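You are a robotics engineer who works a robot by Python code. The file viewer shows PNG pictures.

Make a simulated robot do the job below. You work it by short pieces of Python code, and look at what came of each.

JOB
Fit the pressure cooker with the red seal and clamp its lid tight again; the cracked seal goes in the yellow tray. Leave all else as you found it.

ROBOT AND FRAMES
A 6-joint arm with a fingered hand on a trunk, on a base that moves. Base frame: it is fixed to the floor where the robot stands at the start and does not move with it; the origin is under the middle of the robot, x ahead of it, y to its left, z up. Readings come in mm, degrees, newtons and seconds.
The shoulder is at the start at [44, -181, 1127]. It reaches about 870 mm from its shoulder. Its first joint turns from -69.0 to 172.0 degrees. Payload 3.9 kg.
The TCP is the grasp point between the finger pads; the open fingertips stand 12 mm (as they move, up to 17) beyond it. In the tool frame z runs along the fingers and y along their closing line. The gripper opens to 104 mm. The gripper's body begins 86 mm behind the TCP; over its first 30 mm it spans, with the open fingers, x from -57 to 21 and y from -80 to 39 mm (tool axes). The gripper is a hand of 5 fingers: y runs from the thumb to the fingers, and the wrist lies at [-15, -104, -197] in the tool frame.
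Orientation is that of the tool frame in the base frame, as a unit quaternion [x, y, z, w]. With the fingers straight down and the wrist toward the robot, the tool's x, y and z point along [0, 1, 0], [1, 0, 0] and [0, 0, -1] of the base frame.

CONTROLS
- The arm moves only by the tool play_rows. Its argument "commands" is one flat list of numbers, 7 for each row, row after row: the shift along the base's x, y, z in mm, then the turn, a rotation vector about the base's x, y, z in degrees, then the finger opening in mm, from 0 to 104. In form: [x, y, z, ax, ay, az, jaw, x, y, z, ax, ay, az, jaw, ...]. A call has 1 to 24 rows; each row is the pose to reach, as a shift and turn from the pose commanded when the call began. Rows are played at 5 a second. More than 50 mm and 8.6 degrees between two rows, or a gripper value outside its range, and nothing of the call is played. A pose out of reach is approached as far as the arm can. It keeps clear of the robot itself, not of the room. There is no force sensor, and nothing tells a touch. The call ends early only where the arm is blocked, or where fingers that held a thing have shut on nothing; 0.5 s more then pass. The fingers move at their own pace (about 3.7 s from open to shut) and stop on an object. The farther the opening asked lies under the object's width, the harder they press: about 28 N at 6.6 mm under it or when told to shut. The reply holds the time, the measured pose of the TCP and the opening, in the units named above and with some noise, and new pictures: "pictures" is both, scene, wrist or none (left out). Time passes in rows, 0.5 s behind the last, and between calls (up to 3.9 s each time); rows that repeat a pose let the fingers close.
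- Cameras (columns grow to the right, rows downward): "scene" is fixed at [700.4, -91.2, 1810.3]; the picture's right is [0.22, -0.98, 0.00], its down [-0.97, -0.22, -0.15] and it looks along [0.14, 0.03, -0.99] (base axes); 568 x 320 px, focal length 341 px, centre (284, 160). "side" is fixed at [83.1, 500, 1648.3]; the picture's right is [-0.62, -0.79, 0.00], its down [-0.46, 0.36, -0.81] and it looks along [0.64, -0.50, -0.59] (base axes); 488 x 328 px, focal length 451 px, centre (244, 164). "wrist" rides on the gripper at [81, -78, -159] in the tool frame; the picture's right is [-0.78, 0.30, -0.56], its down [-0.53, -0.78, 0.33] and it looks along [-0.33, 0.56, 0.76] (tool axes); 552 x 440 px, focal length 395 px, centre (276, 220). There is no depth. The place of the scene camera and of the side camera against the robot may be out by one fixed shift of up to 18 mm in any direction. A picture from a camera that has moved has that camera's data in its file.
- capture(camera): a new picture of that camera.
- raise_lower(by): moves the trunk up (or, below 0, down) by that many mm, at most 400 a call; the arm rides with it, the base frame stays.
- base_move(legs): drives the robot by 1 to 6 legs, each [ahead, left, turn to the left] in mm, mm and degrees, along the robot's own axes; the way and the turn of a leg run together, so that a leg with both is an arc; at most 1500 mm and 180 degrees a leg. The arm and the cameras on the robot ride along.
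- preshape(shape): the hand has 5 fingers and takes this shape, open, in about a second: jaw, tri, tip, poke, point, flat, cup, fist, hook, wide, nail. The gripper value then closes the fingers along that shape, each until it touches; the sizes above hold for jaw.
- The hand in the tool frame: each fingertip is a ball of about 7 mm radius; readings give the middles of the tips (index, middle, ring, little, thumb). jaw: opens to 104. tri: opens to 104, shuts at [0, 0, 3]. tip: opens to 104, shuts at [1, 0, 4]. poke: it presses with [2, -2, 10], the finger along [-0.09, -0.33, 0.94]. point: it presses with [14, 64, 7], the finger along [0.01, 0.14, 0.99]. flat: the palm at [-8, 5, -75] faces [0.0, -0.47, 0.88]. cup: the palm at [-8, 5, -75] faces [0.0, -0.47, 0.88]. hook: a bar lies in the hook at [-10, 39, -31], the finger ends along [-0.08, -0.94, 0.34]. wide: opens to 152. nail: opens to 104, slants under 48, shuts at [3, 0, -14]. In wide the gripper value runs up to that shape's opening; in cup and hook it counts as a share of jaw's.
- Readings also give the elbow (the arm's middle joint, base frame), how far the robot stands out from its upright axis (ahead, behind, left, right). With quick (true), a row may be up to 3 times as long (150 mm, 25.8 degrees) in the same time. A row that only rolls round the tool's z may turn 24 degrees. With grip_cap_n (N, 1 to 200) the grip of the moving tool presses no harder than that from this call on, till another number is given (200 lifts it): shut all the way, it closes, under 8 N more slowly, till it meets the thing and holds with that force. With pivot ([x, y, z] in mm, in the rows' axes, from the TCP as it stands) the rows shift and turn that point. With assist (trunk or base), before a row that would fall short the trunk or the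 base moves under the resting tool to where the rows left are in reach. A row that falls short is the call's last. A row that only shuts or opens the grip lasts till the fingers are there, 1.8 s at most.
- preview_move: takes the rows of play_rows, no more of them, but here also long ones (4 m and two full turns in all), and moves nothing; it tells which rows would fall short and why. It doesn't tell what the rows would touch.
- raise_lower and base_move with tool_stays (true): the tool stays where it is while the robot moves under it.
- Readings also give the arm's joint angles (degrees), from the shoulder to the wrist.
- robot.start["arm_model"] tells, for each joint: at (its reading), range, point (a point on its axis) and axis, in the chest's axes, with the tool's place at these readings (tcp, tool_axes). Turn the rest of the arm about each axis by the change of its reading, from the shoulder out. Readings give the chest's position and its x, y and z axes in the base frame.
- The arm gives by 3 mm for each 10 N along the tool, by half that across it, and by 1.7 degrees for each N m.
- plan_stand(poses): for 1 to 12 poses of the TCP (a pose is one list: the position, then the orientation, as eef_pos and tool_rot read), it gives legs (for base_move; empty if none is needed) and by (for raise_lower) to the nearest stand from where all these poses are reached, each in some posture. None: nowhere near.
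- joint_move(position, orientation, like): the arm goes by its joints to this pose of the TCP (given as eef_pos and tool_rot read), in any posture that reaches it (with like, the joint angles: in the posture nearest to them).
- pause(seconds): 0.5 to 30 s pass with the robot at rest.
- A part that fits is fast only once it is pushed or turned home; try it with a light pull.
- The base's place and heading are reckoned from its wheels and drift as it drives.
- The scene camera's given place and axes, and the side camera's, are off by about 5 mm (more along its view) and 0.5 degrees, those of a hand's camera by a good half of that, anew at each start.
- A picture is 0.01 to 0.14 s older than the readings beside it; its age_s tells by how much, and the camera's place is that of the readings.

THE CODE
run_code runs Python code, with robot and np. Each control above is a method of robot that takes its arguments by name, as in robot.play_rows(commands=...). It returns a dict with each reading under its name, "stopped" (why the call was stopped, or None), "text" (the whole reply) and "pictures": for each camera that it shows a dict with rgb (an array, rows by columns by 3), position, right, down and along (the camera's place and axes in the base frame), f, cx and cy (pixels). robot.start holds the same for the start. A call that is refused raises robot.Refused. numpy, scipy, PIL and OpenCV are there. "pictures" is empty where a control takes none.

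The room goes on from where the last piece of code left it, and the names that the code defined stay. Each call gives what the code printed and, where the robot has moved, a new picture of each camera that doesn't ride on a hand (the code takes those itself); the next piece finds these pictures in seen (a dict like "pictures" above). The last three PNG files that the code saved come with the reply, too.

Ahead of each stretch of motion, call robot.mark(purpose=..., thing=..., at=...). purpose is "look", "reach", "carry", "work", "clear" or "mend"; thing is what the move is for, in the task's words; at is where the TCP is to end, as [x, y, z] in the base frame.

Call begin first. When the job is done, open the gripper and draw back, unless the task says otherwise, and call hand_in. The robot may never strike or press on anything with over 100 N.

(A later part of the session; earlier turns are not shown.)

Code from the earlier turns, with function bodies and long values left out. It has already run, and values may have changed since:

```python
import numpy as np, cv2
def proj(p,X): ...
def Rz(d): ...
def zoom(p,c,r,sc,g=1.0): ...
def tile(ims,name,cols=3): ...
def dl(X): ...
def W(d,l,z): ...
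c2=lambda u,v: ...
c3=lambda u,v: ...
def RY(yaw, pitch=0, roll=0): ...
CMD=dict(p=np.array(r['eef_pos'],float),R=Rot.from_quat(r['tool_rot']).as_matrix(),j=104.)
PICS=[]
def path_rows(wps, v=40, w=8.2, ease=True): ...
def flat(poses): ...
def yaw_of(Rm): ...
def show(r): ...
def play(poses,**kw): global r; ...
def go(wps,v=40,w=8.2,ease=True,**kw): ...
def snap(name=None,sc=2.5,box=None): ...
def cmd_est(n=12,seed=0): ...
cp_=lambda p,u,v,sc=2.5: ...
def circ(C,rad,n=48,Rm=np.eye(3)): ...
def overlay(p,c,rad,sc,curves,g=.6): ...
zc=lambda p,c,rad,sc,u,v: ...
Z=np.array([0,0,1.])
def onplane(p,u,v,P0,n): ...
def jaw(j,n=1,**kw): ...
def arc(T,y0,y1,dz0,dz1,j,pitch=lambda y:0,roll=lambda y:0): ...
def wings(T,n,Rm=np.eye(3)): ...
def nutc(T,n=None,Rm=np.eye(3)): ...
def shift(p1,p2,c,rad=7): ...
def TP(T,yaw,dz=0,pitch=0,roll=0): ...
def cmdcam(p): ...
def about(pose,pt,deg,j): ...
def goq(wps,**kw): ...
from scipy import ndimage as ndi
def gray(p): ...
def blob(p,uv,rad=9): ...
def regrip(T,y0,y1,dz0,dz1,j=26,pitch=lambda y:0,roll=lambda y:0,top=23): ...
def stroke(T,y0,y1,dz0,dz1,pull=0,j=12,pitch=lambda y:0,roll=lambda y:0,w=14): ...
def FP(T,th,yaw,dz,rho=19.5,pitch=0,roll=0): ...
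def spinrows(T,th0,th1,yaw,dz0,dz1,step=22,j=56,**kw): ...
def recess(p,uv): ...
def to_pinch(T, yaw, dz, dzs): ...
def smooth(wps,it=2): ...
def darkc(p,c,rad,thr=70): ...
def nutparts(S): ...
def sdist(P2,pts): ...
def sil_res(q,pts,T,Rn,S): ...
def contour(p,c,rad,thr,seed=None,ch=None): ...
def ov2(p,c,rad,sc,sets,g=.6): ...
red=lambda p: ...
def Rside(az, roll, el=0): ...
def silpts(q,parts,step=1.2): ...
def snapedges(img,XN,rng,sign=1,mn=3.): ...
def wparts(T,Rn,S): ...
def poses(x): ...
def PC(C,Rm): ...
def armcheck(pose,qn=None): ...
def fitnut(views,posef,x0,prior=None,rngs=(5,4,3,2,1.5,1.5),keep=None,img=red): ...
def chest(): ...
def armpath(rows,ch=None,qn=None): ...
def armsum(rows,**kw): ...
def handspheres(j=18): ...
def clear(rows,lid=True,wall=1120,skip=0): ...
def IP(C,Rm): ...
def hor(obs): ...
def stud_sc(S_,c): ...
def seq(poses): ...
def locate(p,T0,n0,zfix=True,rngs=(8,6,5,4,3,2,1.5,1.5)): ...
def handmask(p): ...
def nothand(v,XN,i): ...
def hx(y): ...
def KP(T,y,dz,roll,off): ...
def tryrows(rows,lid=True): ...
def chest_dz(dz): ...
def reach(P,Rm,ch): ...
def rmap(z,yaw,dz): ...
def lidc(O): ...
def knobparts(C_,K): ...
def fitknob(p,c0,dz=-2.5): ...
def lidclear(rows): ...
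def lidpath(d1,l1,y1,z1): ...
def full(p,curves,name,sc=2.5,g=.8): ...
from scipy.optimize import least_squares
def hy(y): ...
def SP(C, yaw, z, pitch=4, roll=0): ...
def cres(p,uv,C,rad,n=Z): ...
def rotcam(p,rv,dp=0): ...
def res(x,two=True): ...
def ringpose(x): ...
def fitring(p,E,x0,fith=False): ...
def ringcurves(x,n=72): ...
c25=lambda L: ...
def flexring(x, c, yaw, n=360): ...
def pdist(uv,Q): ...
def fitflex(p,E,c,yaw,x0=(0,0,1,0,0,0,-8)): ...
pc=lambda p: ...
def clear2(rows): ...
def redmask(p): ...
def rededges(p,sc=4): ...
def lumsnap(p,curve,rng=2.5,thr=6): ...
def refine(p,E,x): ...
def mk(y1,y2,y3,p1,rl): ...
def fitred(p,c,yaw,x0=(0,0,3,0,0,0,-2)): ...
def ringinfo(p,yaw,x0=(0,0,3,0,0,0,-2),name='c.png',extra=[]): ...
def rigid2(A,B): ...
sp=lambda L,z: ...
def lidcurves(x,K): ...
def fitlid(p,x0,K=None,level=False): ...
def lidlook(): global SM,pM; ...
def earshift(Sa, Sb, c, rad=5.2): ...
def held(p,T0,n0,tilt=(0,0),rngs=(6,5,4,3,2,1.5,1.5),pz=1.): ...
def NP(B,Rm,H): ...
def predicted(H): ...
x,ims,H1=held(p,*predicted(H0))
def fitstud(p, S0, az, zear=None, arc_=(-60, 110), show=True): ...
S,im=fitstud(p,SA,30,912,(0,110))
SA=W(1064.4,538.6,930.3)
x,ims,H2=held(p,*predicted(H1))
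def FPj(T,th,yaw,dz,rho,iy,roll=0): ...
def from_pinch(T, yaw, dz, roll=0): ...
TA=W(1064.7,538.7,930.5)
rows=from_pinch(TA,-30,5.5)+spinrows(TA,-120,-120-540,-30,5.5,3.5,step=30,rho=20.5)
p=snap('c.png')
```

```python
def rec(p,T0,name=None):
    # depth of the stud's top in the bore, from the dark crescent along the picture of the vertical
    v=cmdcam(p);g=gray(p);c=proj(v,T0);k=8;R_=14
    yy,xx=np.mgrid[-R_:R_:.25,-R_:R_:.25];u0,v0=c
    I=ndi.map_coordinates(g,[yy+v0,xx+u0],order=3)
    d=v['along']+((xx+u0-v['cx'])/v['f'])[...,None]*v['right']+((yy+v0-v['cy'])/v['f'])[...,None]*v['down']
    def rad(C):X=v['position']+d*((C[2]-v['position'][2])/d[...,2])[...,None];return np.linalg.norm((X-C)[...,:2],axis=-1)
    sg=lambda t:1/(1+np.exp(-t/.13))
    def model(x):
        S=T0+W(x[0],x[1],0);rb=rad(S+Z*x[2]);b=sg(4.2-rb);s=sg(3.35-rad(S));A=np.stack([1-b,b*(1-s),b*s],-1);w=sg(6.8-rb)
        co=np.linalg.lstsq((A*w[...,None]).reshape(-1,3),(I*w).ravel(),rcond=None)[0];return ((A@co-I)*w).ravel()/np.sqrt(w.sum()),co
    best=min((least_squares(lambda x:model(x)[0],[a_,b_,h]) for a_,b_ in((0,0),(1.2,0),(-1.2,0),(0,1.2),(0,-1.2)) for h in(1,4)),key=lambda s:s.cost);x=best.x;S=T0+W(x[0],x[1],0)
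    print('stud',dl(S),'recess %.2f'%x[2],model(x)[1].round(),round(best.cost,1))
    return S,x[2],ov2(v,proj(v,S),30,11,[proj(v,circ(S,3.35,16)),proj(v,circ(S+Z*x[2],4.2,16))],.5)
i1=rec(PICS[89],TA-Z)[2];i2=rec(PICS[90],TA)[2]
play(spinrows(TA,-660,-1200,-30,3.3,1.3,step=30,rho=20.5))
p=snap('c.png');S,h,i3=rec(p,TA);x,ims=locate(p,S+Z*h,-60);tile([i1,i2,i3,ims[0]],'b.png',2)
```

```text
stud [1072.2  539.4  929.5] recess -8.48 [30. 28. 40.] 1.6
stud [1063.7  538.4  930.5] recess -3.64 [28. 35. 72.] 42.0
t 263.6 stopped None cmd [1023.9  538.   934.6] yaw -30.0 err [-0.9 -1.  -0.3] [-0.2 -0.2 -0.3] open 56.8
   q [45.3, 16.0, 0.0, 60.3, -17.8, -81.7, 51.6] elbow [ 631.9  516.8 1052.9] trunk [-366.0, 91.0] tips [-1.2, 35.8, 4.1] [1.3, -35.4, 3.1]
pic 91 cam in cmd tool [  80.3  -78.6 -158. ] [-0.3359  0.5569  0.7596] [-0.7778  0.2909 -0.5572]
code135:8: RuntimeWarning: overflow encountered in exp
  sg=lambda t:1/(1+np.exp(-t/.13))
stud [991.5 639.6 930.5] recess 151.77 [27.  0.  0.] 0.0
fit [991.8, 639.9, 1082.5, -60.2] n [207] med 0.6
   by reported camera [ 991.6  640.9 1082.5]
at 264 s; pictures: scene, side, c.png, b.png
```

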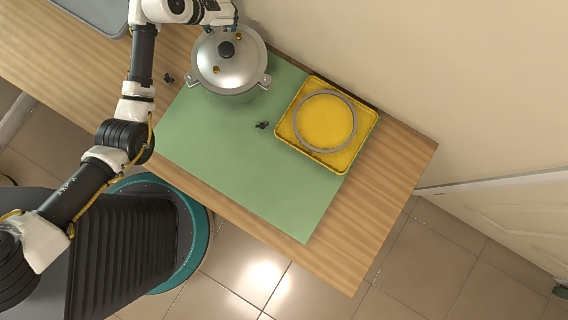

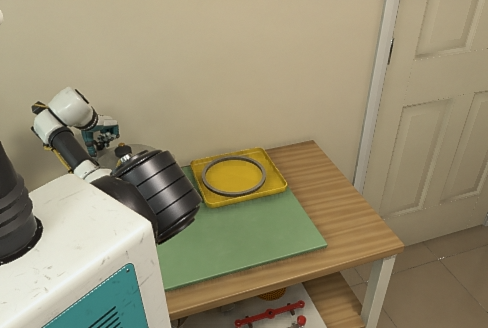

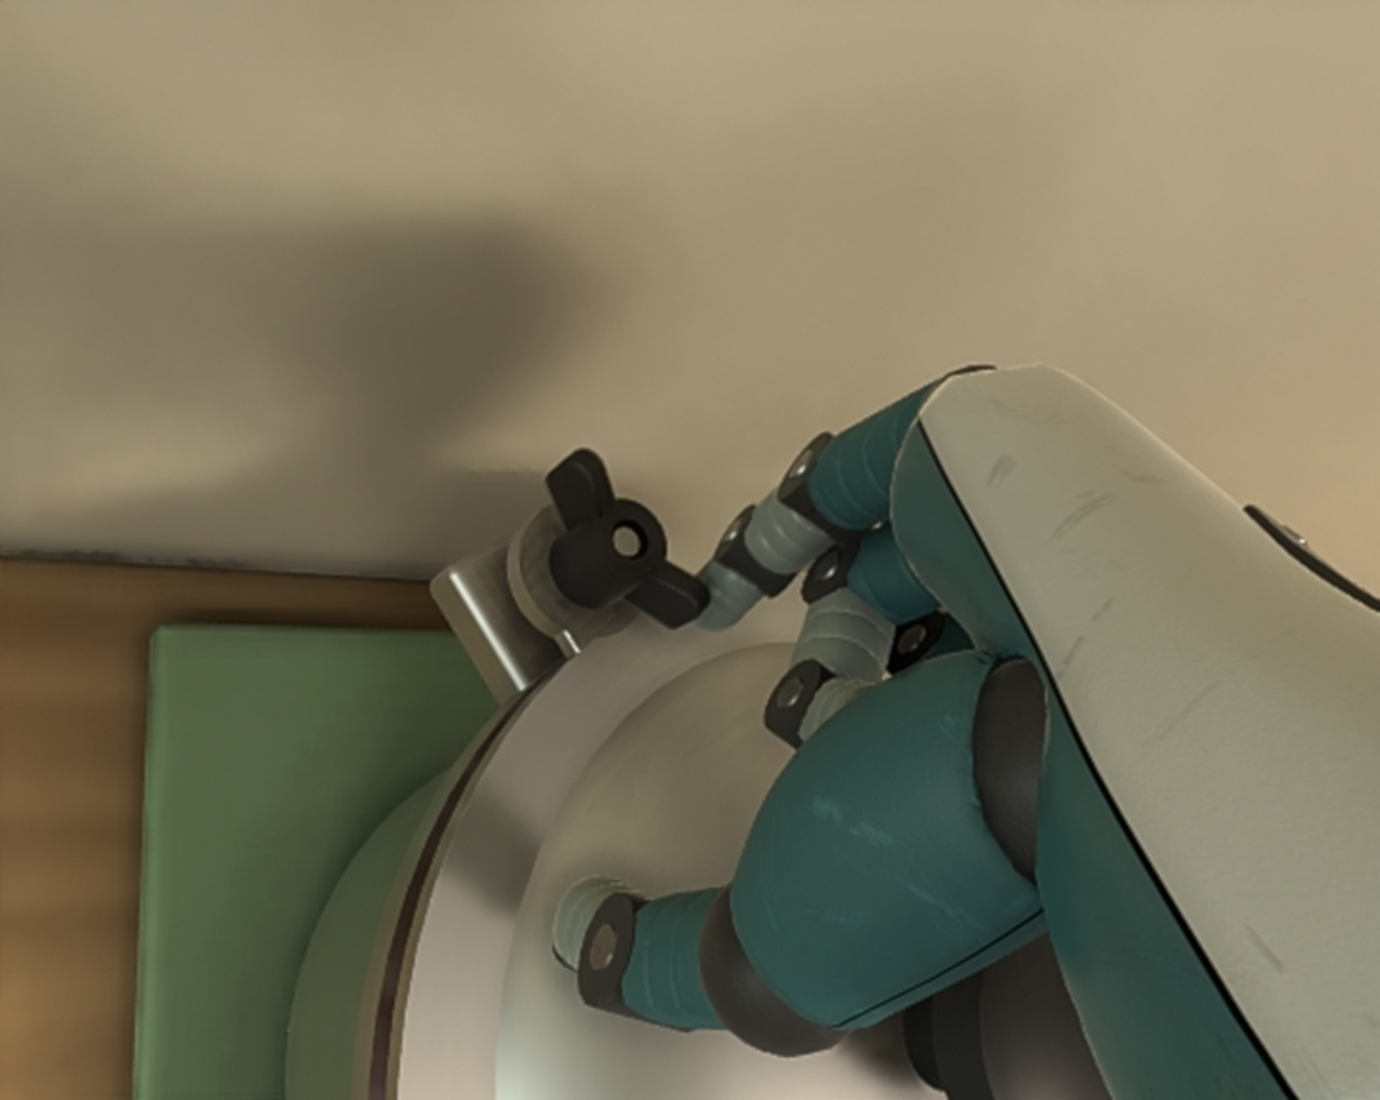

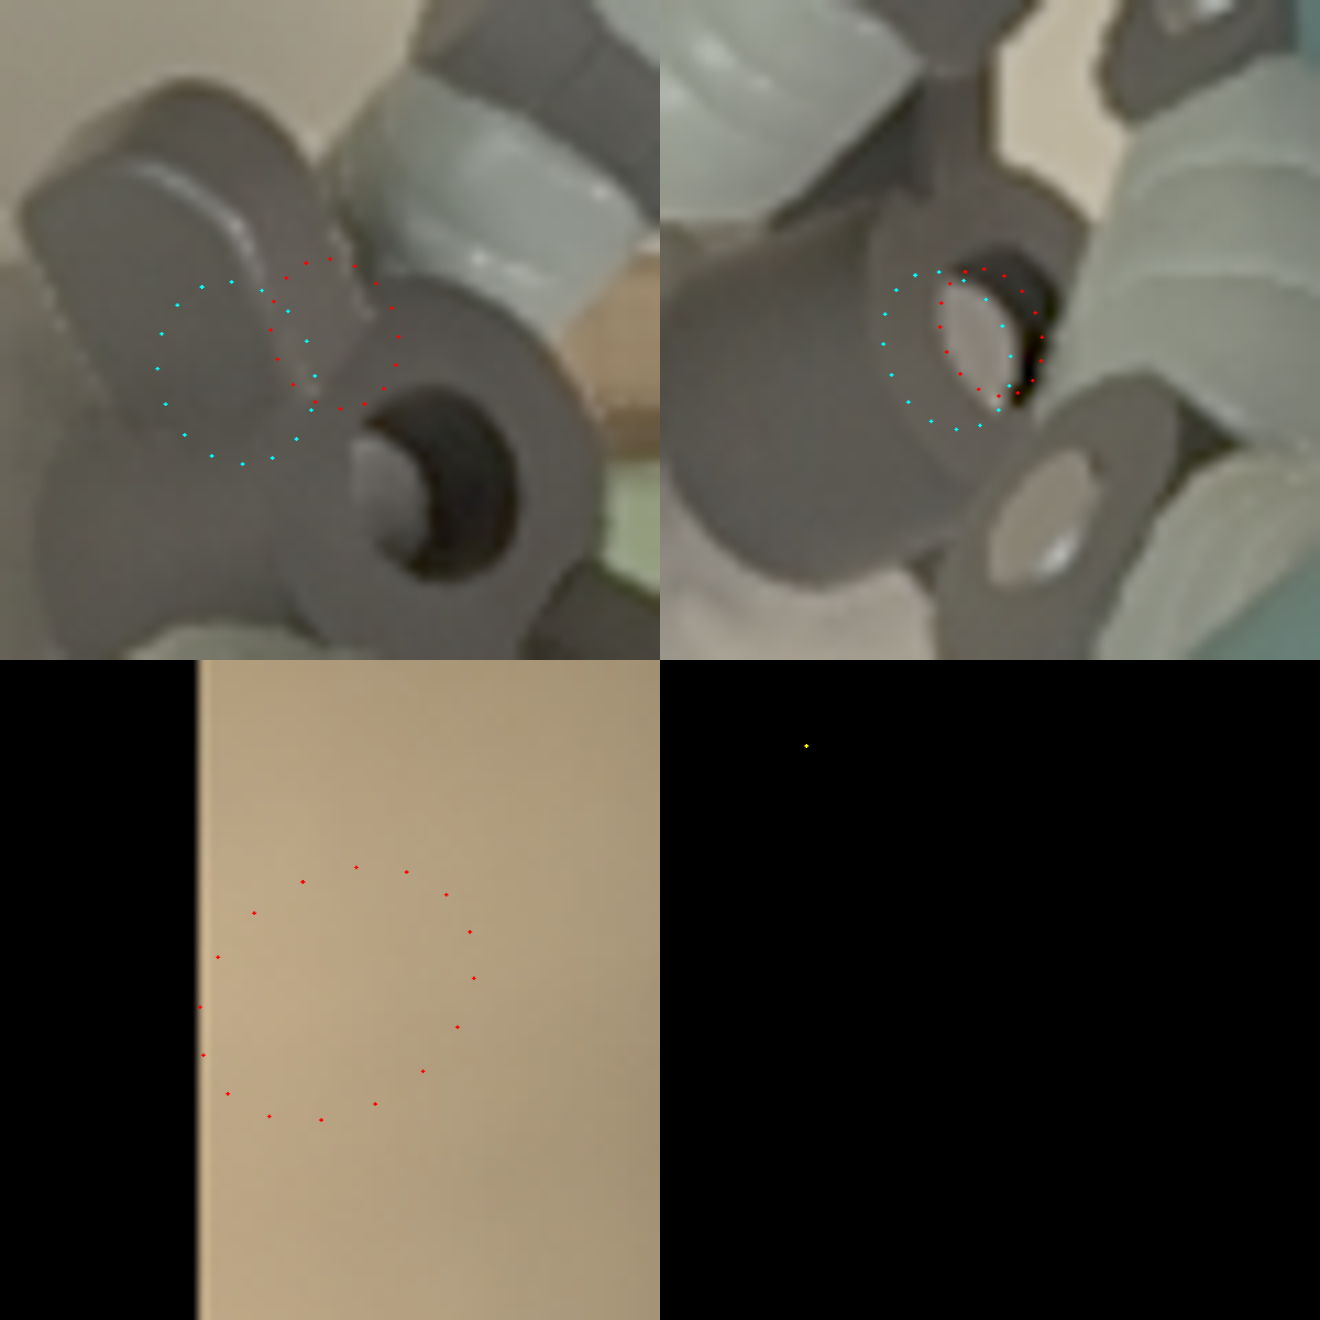

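```python
def rec(p,T):
    # T: nut's top centre (from locate). Returns the depth of the stud's top in the bore.
    v=cmdcam(p);g=gray(p);u0,v0=proj(v,T);yy,xx=np.mgrid[-18:18:.33,-18:18:.33]
    I=ndi.map_coordinates(g,[yy+v0,xx+u0],order=3)
    d=v['along']+((xx+u0-v['cx'])/v['f'])[...,None]*v['right']+((yy+v0-v['cy'])/v['f'])[...,None]*v['down']
    def rad(C):X=v['position']+d*((C[2]-v['position'][2])/d[...,2])[...,None];return np.linalg.norm((X-C)[...,:2],axis=-1)
    sg=lambda t:.5+.5*np.tanh(t/.28);w=(rad(T)<6.3)
    def model(x):
        C=T+W(x[0],x[1],0);b=sg(4.15-rad(C));s=sg(3.35-rad(C-Z*x[2]));A=np.stack([1-b,b*(1-s),b*s],-1)[w]
        co=np.linalg.lstsq(A,I[w],rcond=None)[0];return (A@co-I[w])/np.sqrt(w.sum()),co
    best=min((least_squares(lambda x:model(x)[0],[0,0,h],bounds=([-1,-1,-2],[1,1,9])) for h in(0,2,5)),key=lambda s:s.cost);x=best.x;C=T+W(x[0],x[1],0)
    print('   recess %.2f'%x[2],x[:2].round(1),model(x)[1].round(),round(best.cost,1))
    return x[2],ov2(v,proj(v,C),30,11,[proj(v,circ(C-Z*x[2],3.35,16)),proj(v,circ(C,4.15,16))],.5)
def gauge(p,T0,n0,**kw):
    x,ims=locate(p,T0,n0,**kw);h,im=rec(p,W(*x[:3]));return x,h,[ims[0],im]
x,h,i1=gauge(PICS[89],W(1064.7,538.5,935.2),-45);x,h,i2=gauge(PICS[91],TA+Z*1.3,-55);tile(i1+i2,'b.png',2)
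for i,q in enumerate(PICS[:62]):
    if 'cmd' in q and q['cmd']['p'][2]>900:print(i,dl(q['cmd']['p']).round().astype(int).tolist(),round(yaw_of(q['cmd']['R'])),q['cmd']['j'],end=' | ')
```

```text
fit [1064.7, 538.6, 935.2, -45.9] n [147] med 0.11
   by reported camera [1064.4  540.7  935.2]
   recess 6.19 [-0.1  0.2] [28.  5. 30.] 9.8
fit [1065.5, 540.7, 931.8, -49.6] n [190] med 0.1
   by reported camera [1064.2  541.2  931.8]
   recess 1.43 [-0.2  0.4] [28.  1. 88.] 12.5
0 [957, 581, 1068] 31 104.0 | 1 [854, 538, 1001] -25 44 | 2 [857, 538, 928] -30 30 | 3 [857, 538, 928] -30 6 | 4 [857, 538, 929] 18 6 | 5 [858, 541, 932] 52 25 | 6 [863, 540, 931] 80 25 | 7 [863, 540, 931] 80 25 | 8 [858, 540, 928] -8 28 | 9 [858, 541, 929] 118 12 | 10 [858, 541, 926] -33 26 | 11 [858, 541, 929] 118 12 | 12 [858, 541, 926] -33 26 | 13 [858, 541, 928] 118 12 | 14 [858, 541, 928] 118 12 | 15 [818, 560, 934] 0 56 | 16 [859, 541, 930] 0 28 | 17 [858, 542, 932] 100 12 | 18 [858, 542, 932] 100 12 | 19 [858, 542, 936] 100 12 | 20 [858, 542, 936] 100 12 | 21 [844, 537, 937] 0 56 | 22 [844, 537, 939] 0 56 | 23 [859, 540, 930] 0 30 | 24 [859, 540, 930] 0 12 | 25 [859, 541, 960] 15 12 | 40 [1066, 541, 954] 46 25 | 41 [1071, 535, 932] 77 25 | 42 [1071, 535, 932] 77 25 | 43 [1070, 535, 932] 84 25 | 44 [1070, 535, 932] 84 25 | 45 [1069, 537, 932] 100 25 | 46 [1050, 568, 947] -30 56 | 47 [1066, 536, 931] -30 30 | 48 [1066, 536, 931] -30 0 | 49 [1066, 536, 962] -18 0 | 52 [961, 360, 955] 47 25 | 53 [961, 362, 932] 100 25 | 54 [951, 350, 934] 58 56 | 55 [962, 361, 931] 58 30 | 56 [961, 361, 931] 58 0 | 57 [961, 361, 962] 66 0 | 60 [962, 480, 1000] -28 104 | 61 [962, 482, 960] -28 56 |
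at 264 s; pictures: b.png
```

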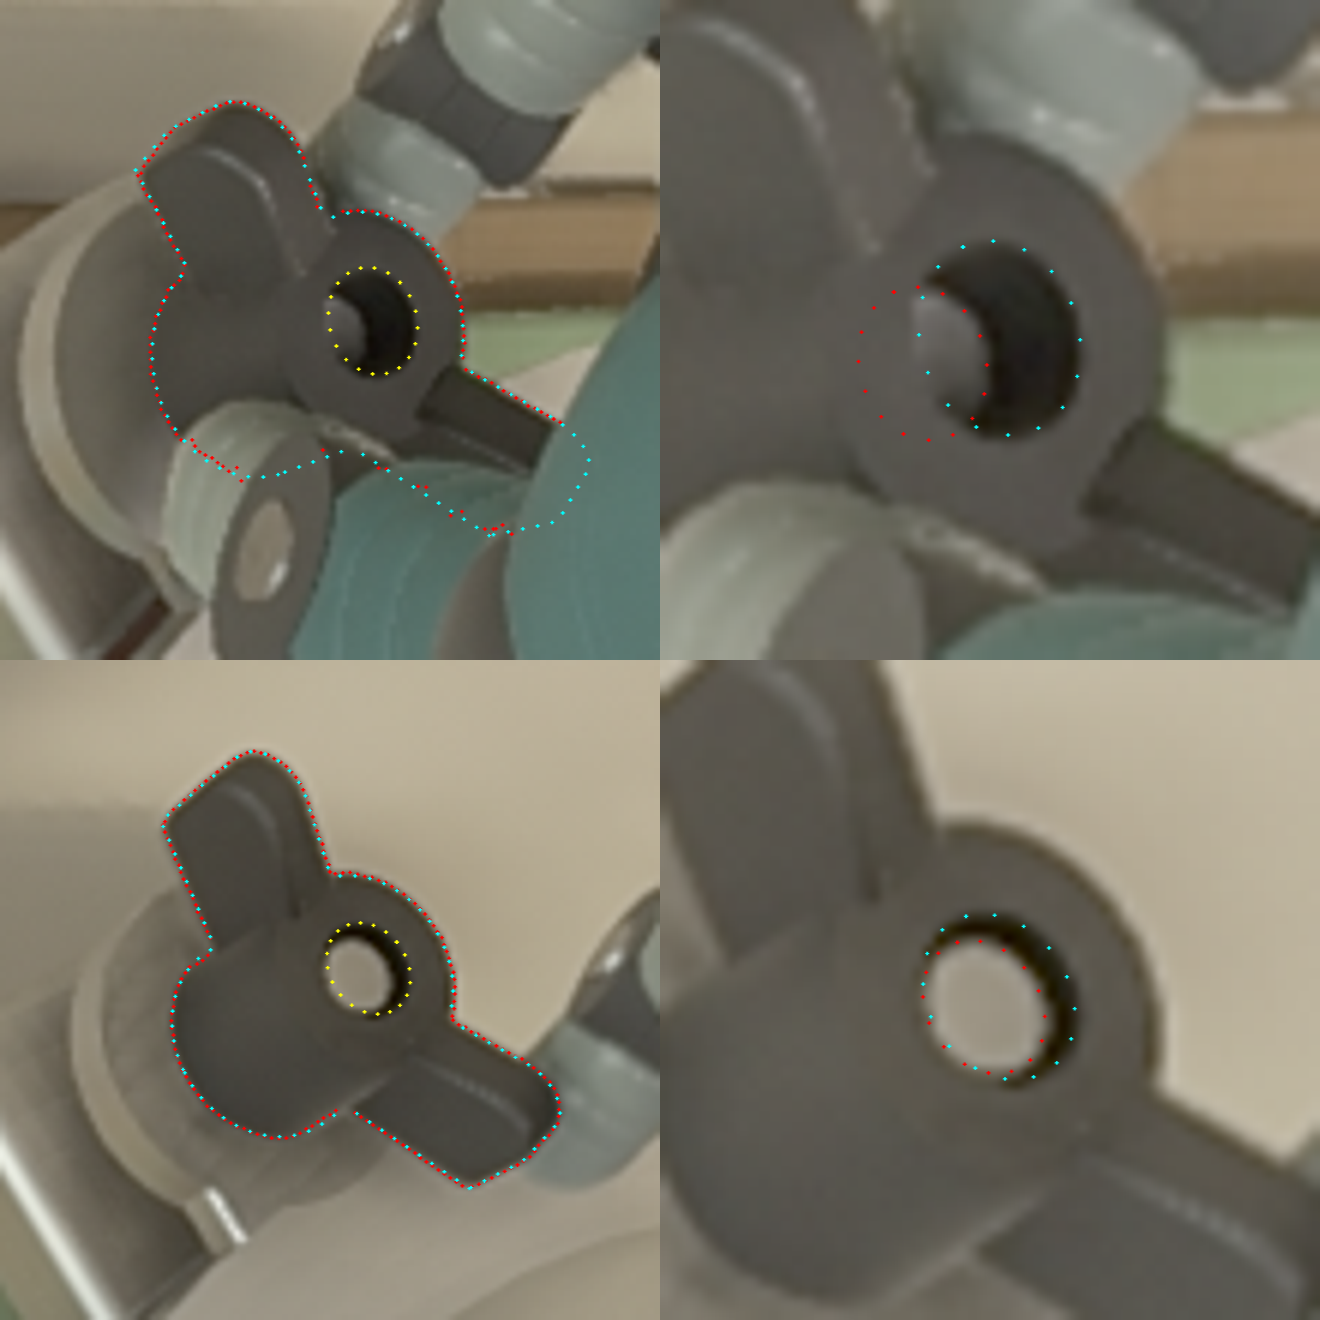

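```python
A0=W(1066.2,538,930.7);B0=W(858.3,541.3,929);C0=W(961,361.2,930.8);ims=[]
for i,T_,n_,dz in((1,B0,0,0),(2,B0,0,0),(8,B0,15,0),(40,W(1066,541,930.7),0,0),(52,C0,0,0),(15,B0,0,2.5),(46,A0,-45,5.3),(47,A0,-45,5.3),(54,C0,45,5.5),(55,C0,45,5.5)):
    print('pic',i)
    try:x,h,im=gauge(PICS[i],T_+Z*dz,n_);ims.append(im[1].resize((440,440)))
    except Exception as e:print(e)
tile(ims,'b.png',4)
```

```text
pic 1
fit [859.5, 537.2, 929.0, -0.9] n [137] med 0.29
   by reported camera [857.5 537.8 929. ]
   recess 1.77 [ 0.2 -0.2] [ 51.  23. 146.] 19.8
pic 2
fit [857.8, 536.5, 929.0, -1.4] n [145] med 0.3
   by reported camera [856.8 536.6 929. ]
   recess 1.24 [ 0.4 -0.1] [30.  6. 90.] 22.1
pic 8
fit [859.3, 540.7, 929.0, 27.7] n [112] med 0.4
   by reported camera [857.  542.1 929. ]
   recess 1.12 [ 0.4 -0. ] [33.  8. 82.] 19.4
pic 40
fit [1065.1, 537.0, 930.7, -0.8] n [188] med 0.11
   by reported camera [1062.3  539.3  930.7]
   recess 0.68 [0.  0.1] [ 34.   7. 118.] 24.2
pic 52
fit [957.2, 361.0, 930.8, -1.9] n [189] med 0.1
   by reported camera [955.6 361.  930.8]
   recess 0.80 [0.1 0.1] [ 36.   9. 118.] 21.0
pic 15
fit [859.3, 542.8, 931.5, -6.7] n [112] med 0.33
   by reported camera [857.4 542.6 931.5]
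   recess 1.74 [-0.5 -0. ] [26.  4. 81.] 37.1
pic 46
fit [1065.3, 539.4, 936.0, -38.1] n [89] med 0.38
   by reported camera [1063.4  542.5  936. ]
   recess 0.86 [-0.2  0.7] [ 37.   7. 114.] 27.8
pic 47
fit [1066.3, 536.5, 936.0, -45.5] n [184] med 0.29
   by reported camera [1065.3  538.   936. ]
   recess 6.19 [0.1 0.1] [29.  6. 31.] 10.7
pic 54
fit [957.6, 361.2, 936.3, 57.5] n [170] med 0.48
   by reported camera [956.3 359.9 936.3]
   recess 1.60 [-0.2  0.2] [25.  9. 90.] 17.3
pic 55
fit [961.0, 361.1, 936.3, 51.3] n [169] med 0.13
   by reported camera [958.4 359.4 936.3]
   recess 6.01 [-0.2  0. ] [20.  9. 17.] 2.0
at 264 s; pictures: b.png
```

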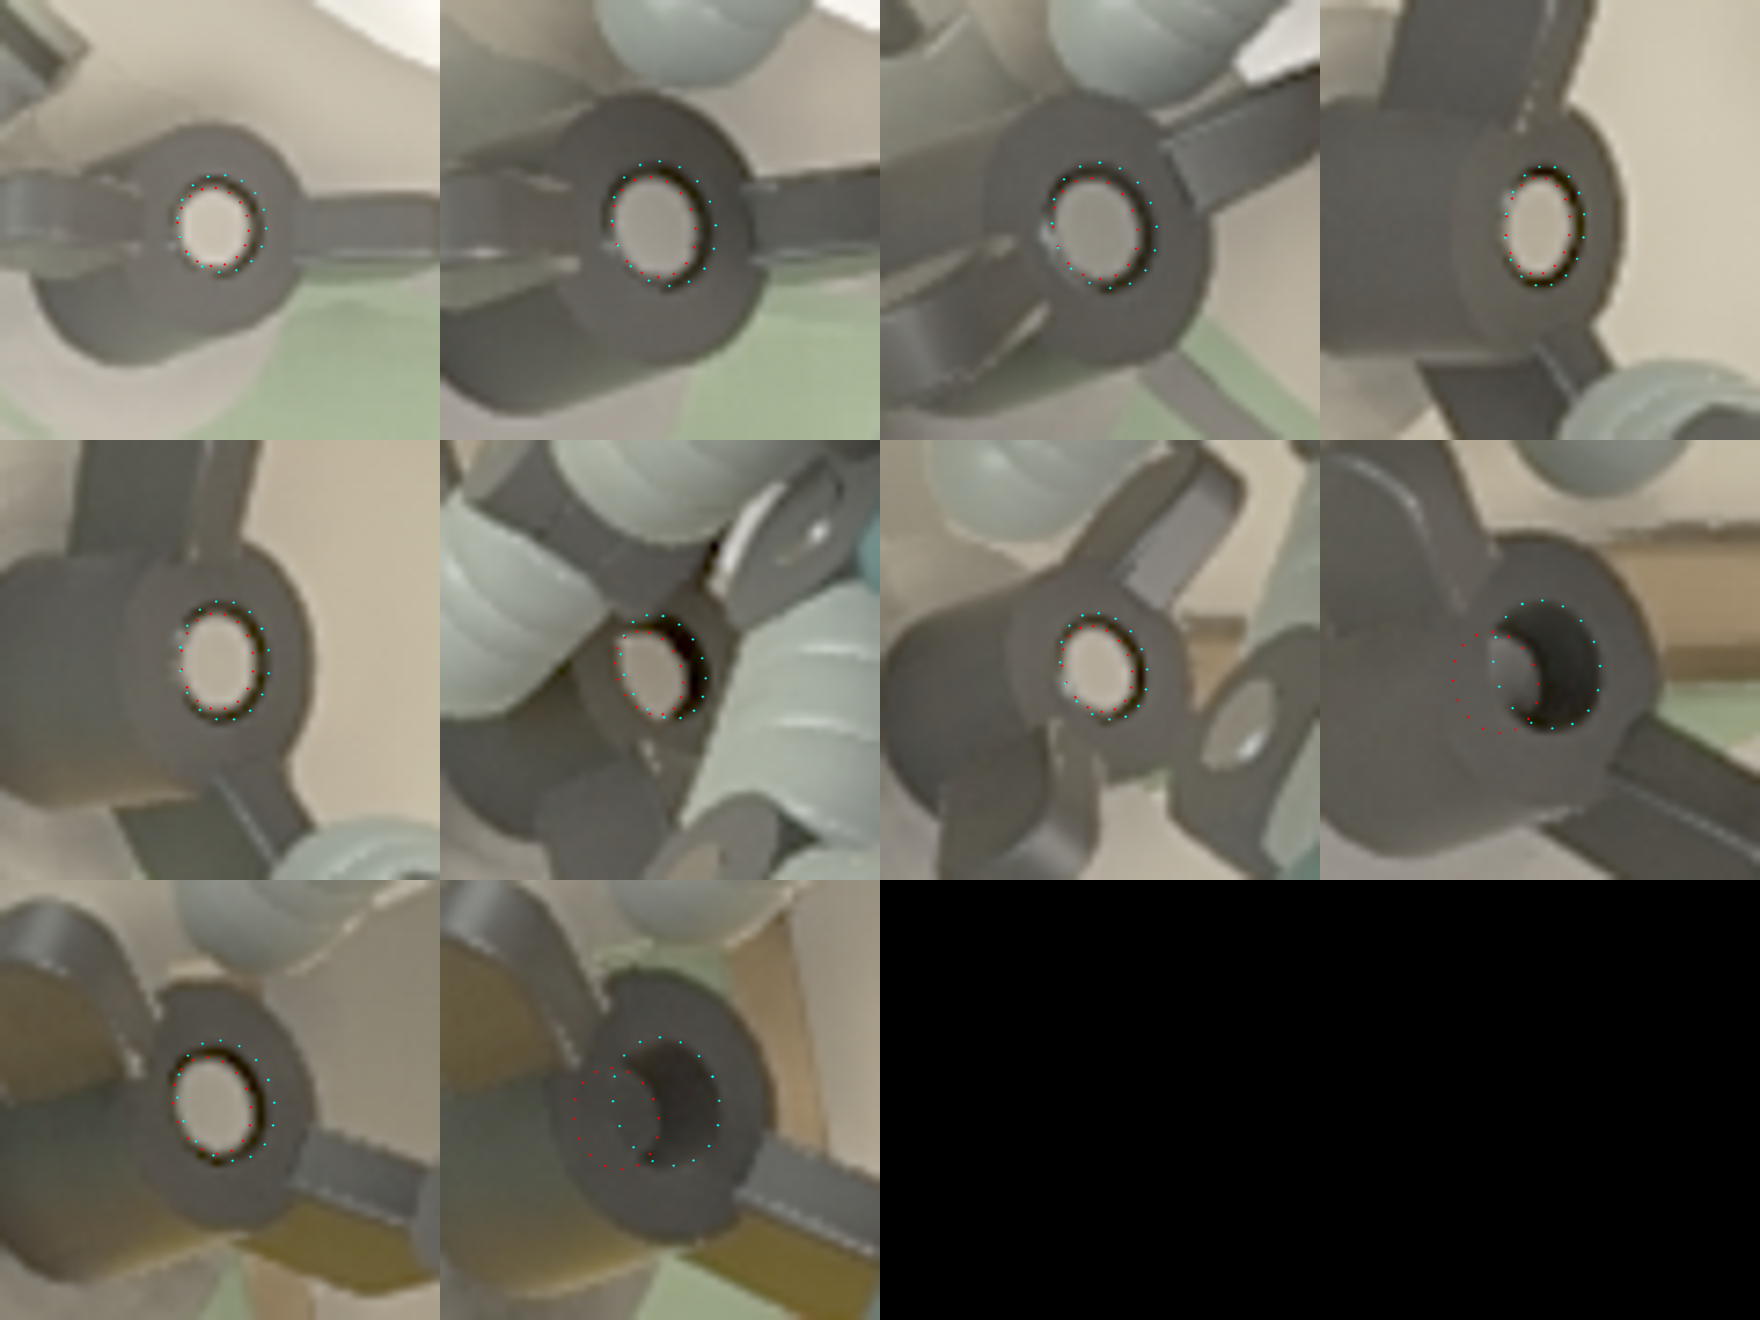

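```python
def rec2(p,T):
    v=cmdcam(p);uv=proj(v,T);d=proj(v,T+Z)-uv;b,ar=blob(v,uv-d*.7);h=(uv-b)@d/(d@d);print('   blob recess %.2f'%h,'side %.2f'%(((uv-b)@[d[1],-d[0]])/np.linalg.norm(d)),'area',round(ar));return h
for i,T_,n_ in((40,W(1065.1,537,930.7),0),(52,W(957.2,361,930.8),0),(91,TA+Z*1.3,-50)):
    x,_=locate(PICS[i],T_,n_);rec2(PICS[i],W(*x[:3]))
TA=W(1065.0,539.6,930.5)
play(spinrows(TA,-1200,-1470,-30,1.3,0.3,step=27,rho=20.5))
p=snap('c.png');x,ims=locate(p,TA+Z*.3,35);rec2(p,W(*x[:3]));tile([ims[0],zoom(p,tuple(np.round(proj(cmdcam(p),TA)).astype(int)),30,11,.5)],'b.png',2)
```

```text
fit [1065.1, 537.0, 930.7, -0.8] n [188] med 0.1
   by reported camera [1062.3  539.3  930.7]
   blob recess 0.73 side -0.06 area 87
fit [957.2, 361.0, 930.8, -1.9] n [189] med 0.11
   by reported camera [955.6 361.  930.8]
   blob recess 0.79 side 0.04 area 94
fit [1065.5, 540.7, 931.8, -49.6] n [190] med 0.1
   by reported camera [1064.2  541.2  931.8]
   blob recess 2.07 side 0.01 area 93
t 266.4 stopped None cmd [1052.2  546.4  933.6] yaw -30.0 err [1.  1.  0.9] [-0.2 -0.2 -0.1] open 56.8
   q [52.9, 15.0, 0.0, 46.3, -19.9, -75.0, 52.7] elbow [ 650.8  537.7 1087. ] trunk [-366.0, 91.0] tips [-0.3, 35.4, 4.4] [0.3, -35.4, 3.1]
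pic 92 cam in cmd tool [  82.2  -79.4 -158.8] [-0.3342  0.559   0.7588] [-0.7767  0.2928 -0.5577]
fit [1064.3, 538.4, 930.8, 36.5] n [159] med 0.3
   by reported camera [1064.2  540.5  930.8]
   blob recess 1.08 side -0.22 area 94
at 266 s; pictures: scene, side, c.png, b.png
```

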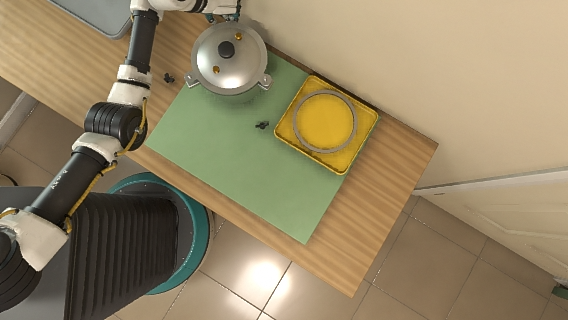

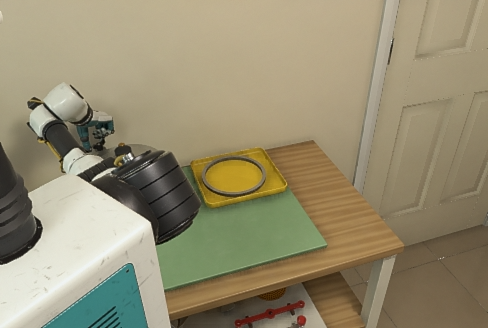

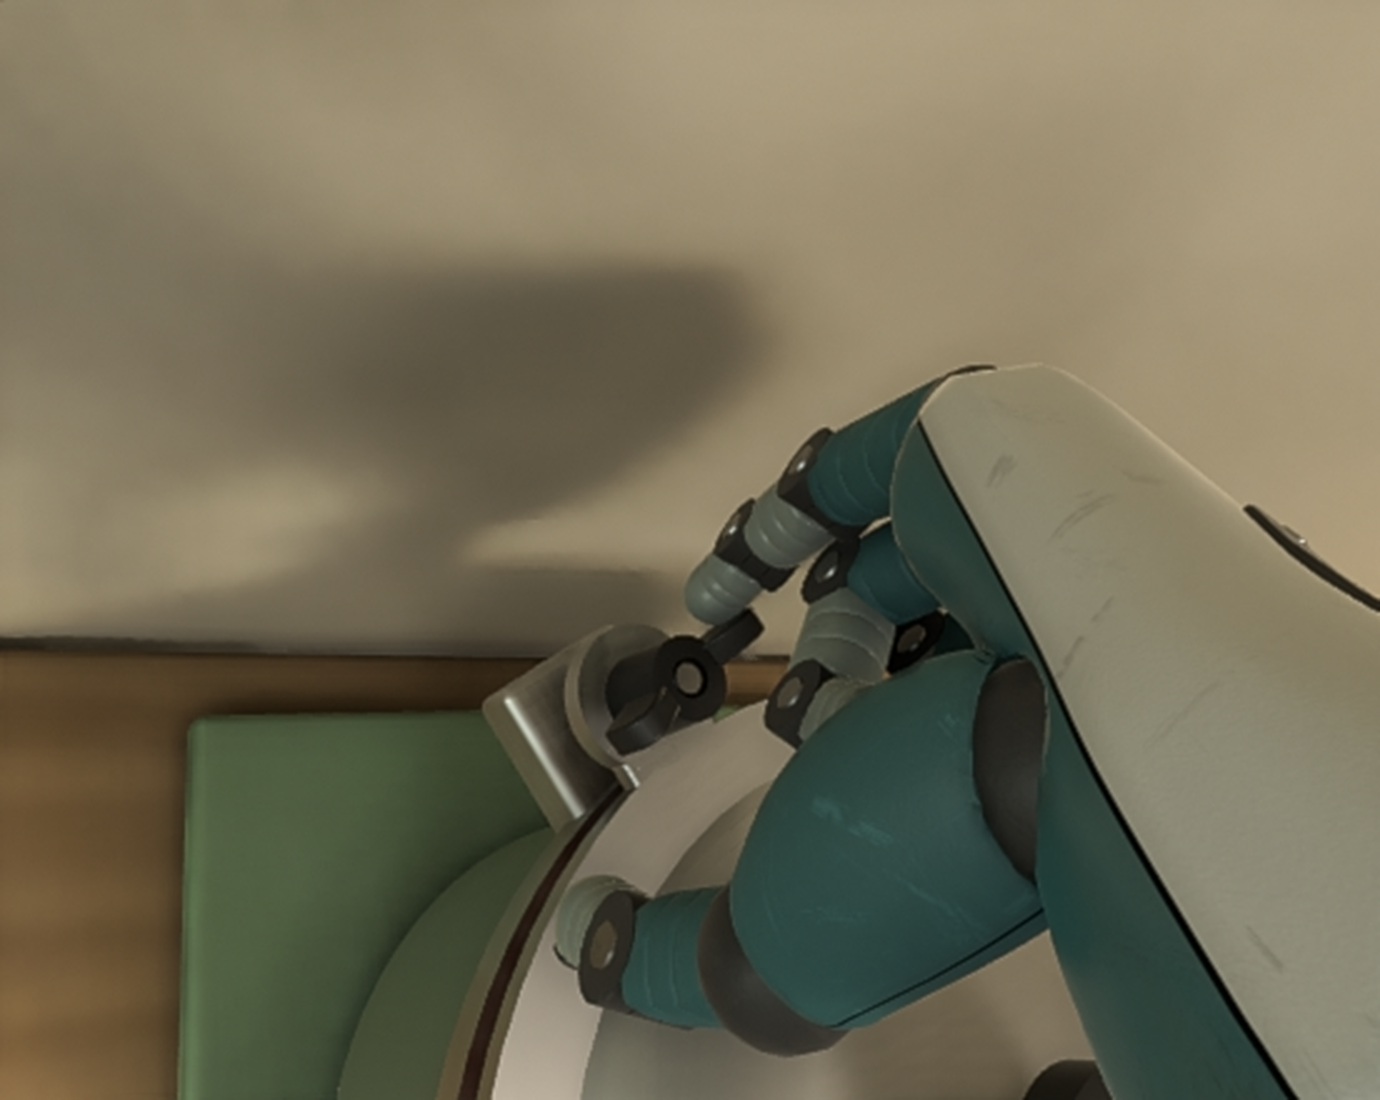

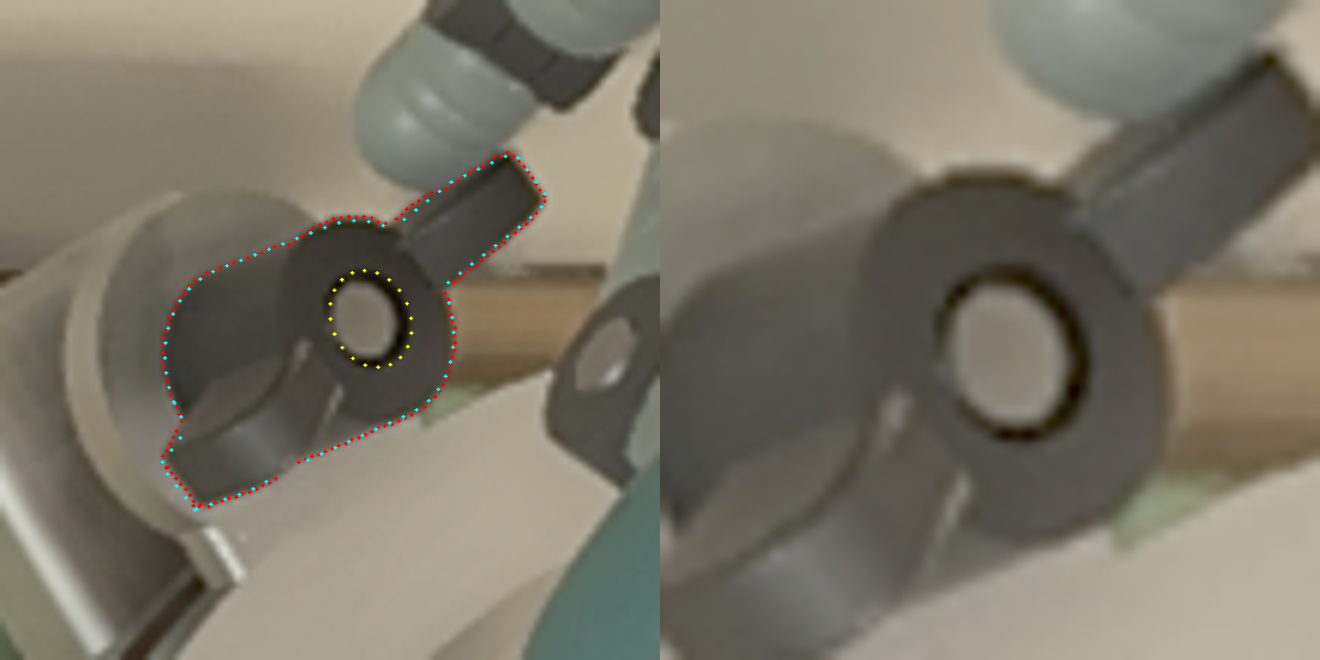

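```python
def nlook(T,n0,**kw):
    global p,x
    p=snap();x,ims=locate(p,T,n0,**kw);rec2(p,W(*x[:3]));tile([ims[0],zoom(p,tuple(np.round(proj(cmdcam(p),T)).astype(int)),110,3,.6)],'b.png',2)
play(spinrows(TA,-1470,-1505,-30,.3,0.2,step=12,rho=20));nlook(TA,5)
```

```text
t 267.9 stopped None cmd [1042.9  538.5  933.5] yaw -30.0 err [-0.6 -1.1  0. ] [-0.1 -0.1 -0.1] open 56.1
   q [49.7, 15.9, 0.0, 52.0, -18.5, -77.6, 51.9] elbow [ 641.6  526.8 1074.3] trunk [-366.0, 91.0] tips [-0.6, 35.0, 4.1] [1.2, -35.7, 3.2]
pic 93 cam in cmd tool [  81.3  -78.8 -158.2] [-0.3384  0.558   0.7577] [-0.7769  0.2887 -0.5595]
fit [1065.1, 539.6, 930.5, -3.2] n [165] med 0.11
   by reported camera [1064.3  540.3  930.5]
   blob recess 0.97 side -0.06 area 99
at 268 s; pictures: scene, side, b.png
```

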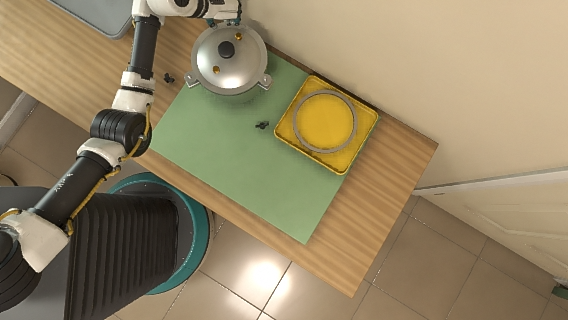

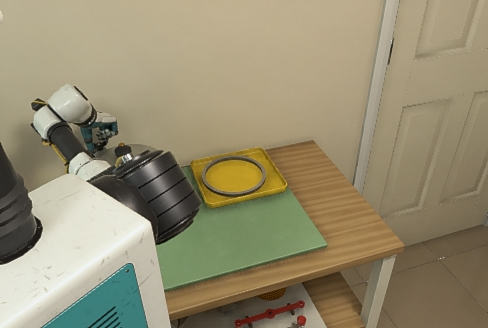

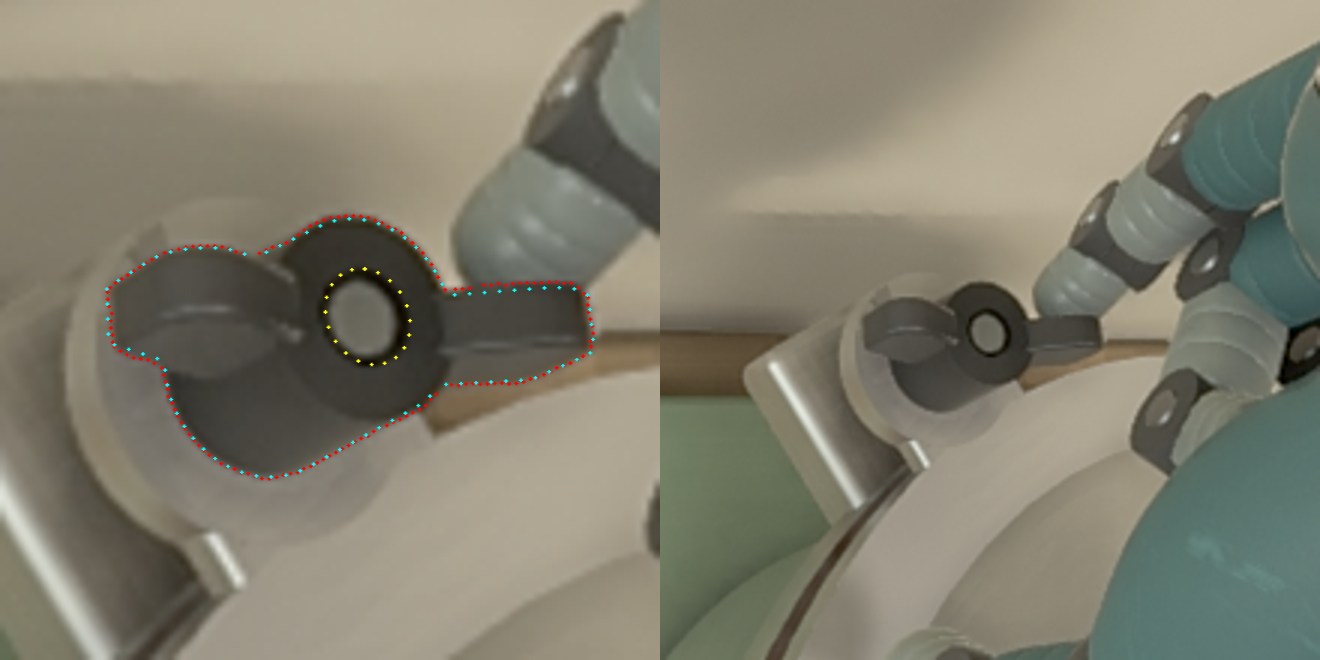

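```python
play(spinrows(TA,-1505,-1540,-30,.2,0.1,step=12,rho=19.5));nlook(TA,-33)
```

```text
t 269.2 stopped None cmd [1031.1  537.5  933.4] yaw -30.0 err [-1.3  0.1  0. ] [-0.2 -0.2 -0.1] open 56.1
   q [46.7, 15.9, 0.0, 57.4, -18.0, -80.2, 51.7] elbow [ 633.6  523.1 1058.1] trunk [-366.0, 91.0] tips [0.8, 35.2, 4.3] [1.2, -35.7, 3.2]
pic 94 cam in cmd tool [  80.9  -79.7 -158.1] [-0.3353  0.5593  0.7582] [-0.7769  0.291  -0.5582]
fit [1065.7, 539.4, 930.5, -38.6] n [188] med 0.11
   by reported camera [1064.4  540.6  930.5]
   blob recess 0.95 side -0.06 area 99
at 269 s; pictures: scene, side, b.png
```

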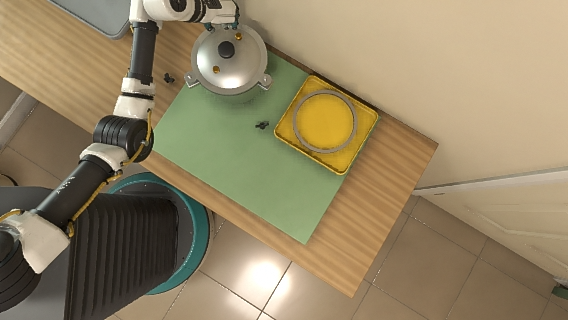

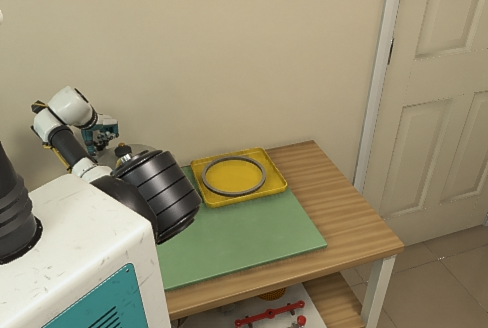

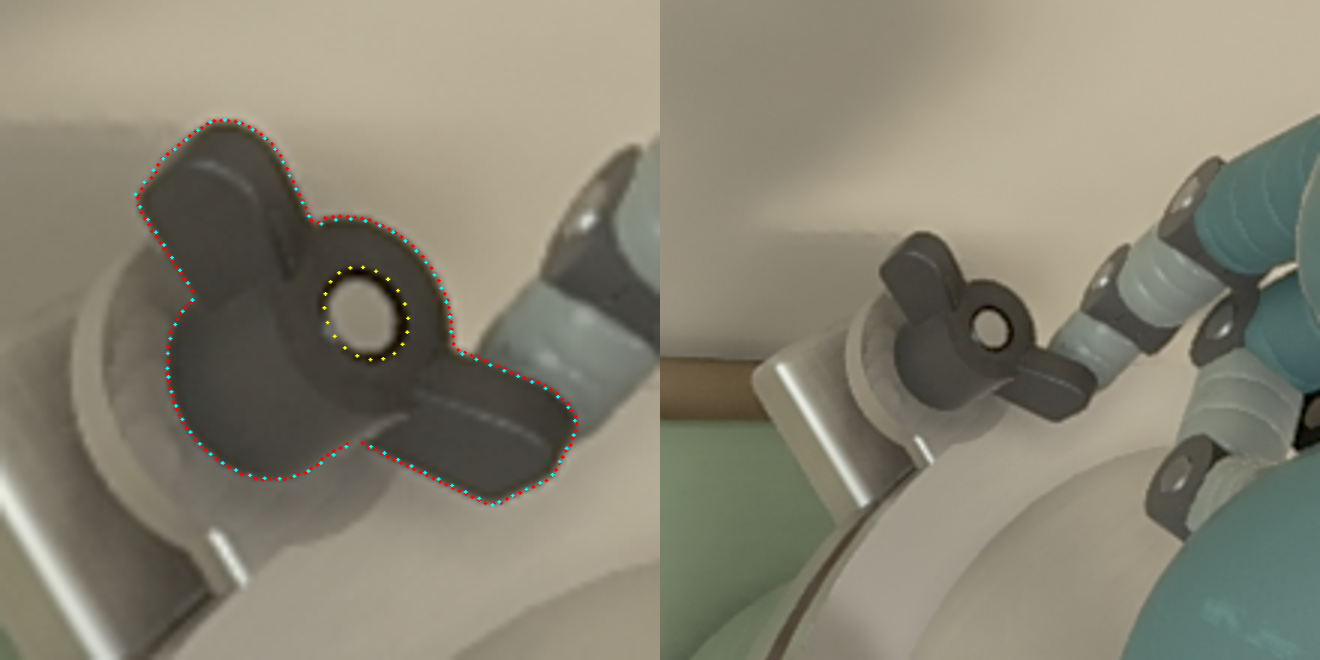

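```python
def snug(T,th,yaw,n,step=36,maxn=5,roll=0,lim=70):
    for k in range(maxn):
        play(spinrows(T,th,th-step,yaw,0,0,step=13,rho=19.5,roll=roll));th-=step
        nlook(T,n-step*.75);n=x[3];lag=(n-th)%180;print('=> th',th,'n %.1f lag %.1f'%(n,lag))
        if lag>lim:break
    return th,n
thA,nA=snug(TA,-1540,-30,-38.6,maxn=3)
```

```text
t 270.2 stopped None cmd [1020.4  543.1  933.3] yaw -30.0 err [ 0.4 -0.4  0.3] [-0.2 -0.2 -0.1] open 57.2
   q [45.1, 15.3, 0.0, 60.9, -18.3, -82.2, 51.8] elbow [ 626.3  524.5 1051.9] trunk [-366.0, 91.0] tips [-1.1, 34.6, 4.9] [0.2, -36.4, 2.3]
pic 95 cam in cmd tool [  81.5  -77.2 -159.2] [-0.3367  0.5585  0.7581] [-0.7771  0.2899 -0.5587]
fit [1064.8, 540.7, 930.5, -69.9] n [187] med 0.1
   by reported camera [1066.1  540.3  930.5]
   blob recess 0.74 side 0.04 area 88
=> th -1576 n -69.9 lag 66.1
t 271.2 stopped None cmd [1015.1  554.   933.3] yaw -30.0 err [0.  0.7 1.1] [-0.2 -0.2 -0.3] open 55.4
   q [44.7, 14.0, 0.0, 61.7, -19.6, -83.0, 52.4] elbow [ 625.6  526.5 1049.7] trunk [-366.0, 91.0] tips [0.2, 34.5, 3.6] [0.2, -36.4, 2.3]
pic 96 cam in cmd tool [  80.1  -79.1 -157.7] [-0.3393  0.5572  0.7579] [-0.7763  0.2891 -0.5602]
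fit [1065.8, 540.3, 930.5, -106.1] n [159] med 0.1
   by reported camera [1063.5  540.1  930.5]
   blob recess 0.70 side 0.00 area 82
=> th -1612 n -106.1 lag 65.9
t 272.3 stopped None cmd [1017.2  565.8  933.3] yaw -30.0 err [-0.3 -0.8 -0.3] [-0.1 -0.1 -0.3] open 54.9
   q [46.0, 12.6, 0.0, 59.6, -21.0, -82.4, 53.1] elbow [ 625.1  537.2 1053.2] trunk [-366.0, 91.0] tips [0.1, 34.6, 3.9] [0.2, -36.4, 2.3]
pic 97 cam in cmd tool [  80.6  -80.2 -158.5] [-0.3371  0.5572  0.7588] [-0.7776  0.2896 -0.5581]
fit [1066.2, 540.2, 930.5, -131.1] n [89] med 0.29
   by reported camera [1063.6  541.   930.5]
   blob recess 1.50 side 0.42 area 68
=> th -1648 n -131.1 lag 76.9
at 272 s; pictures: scene, side, b.png
```

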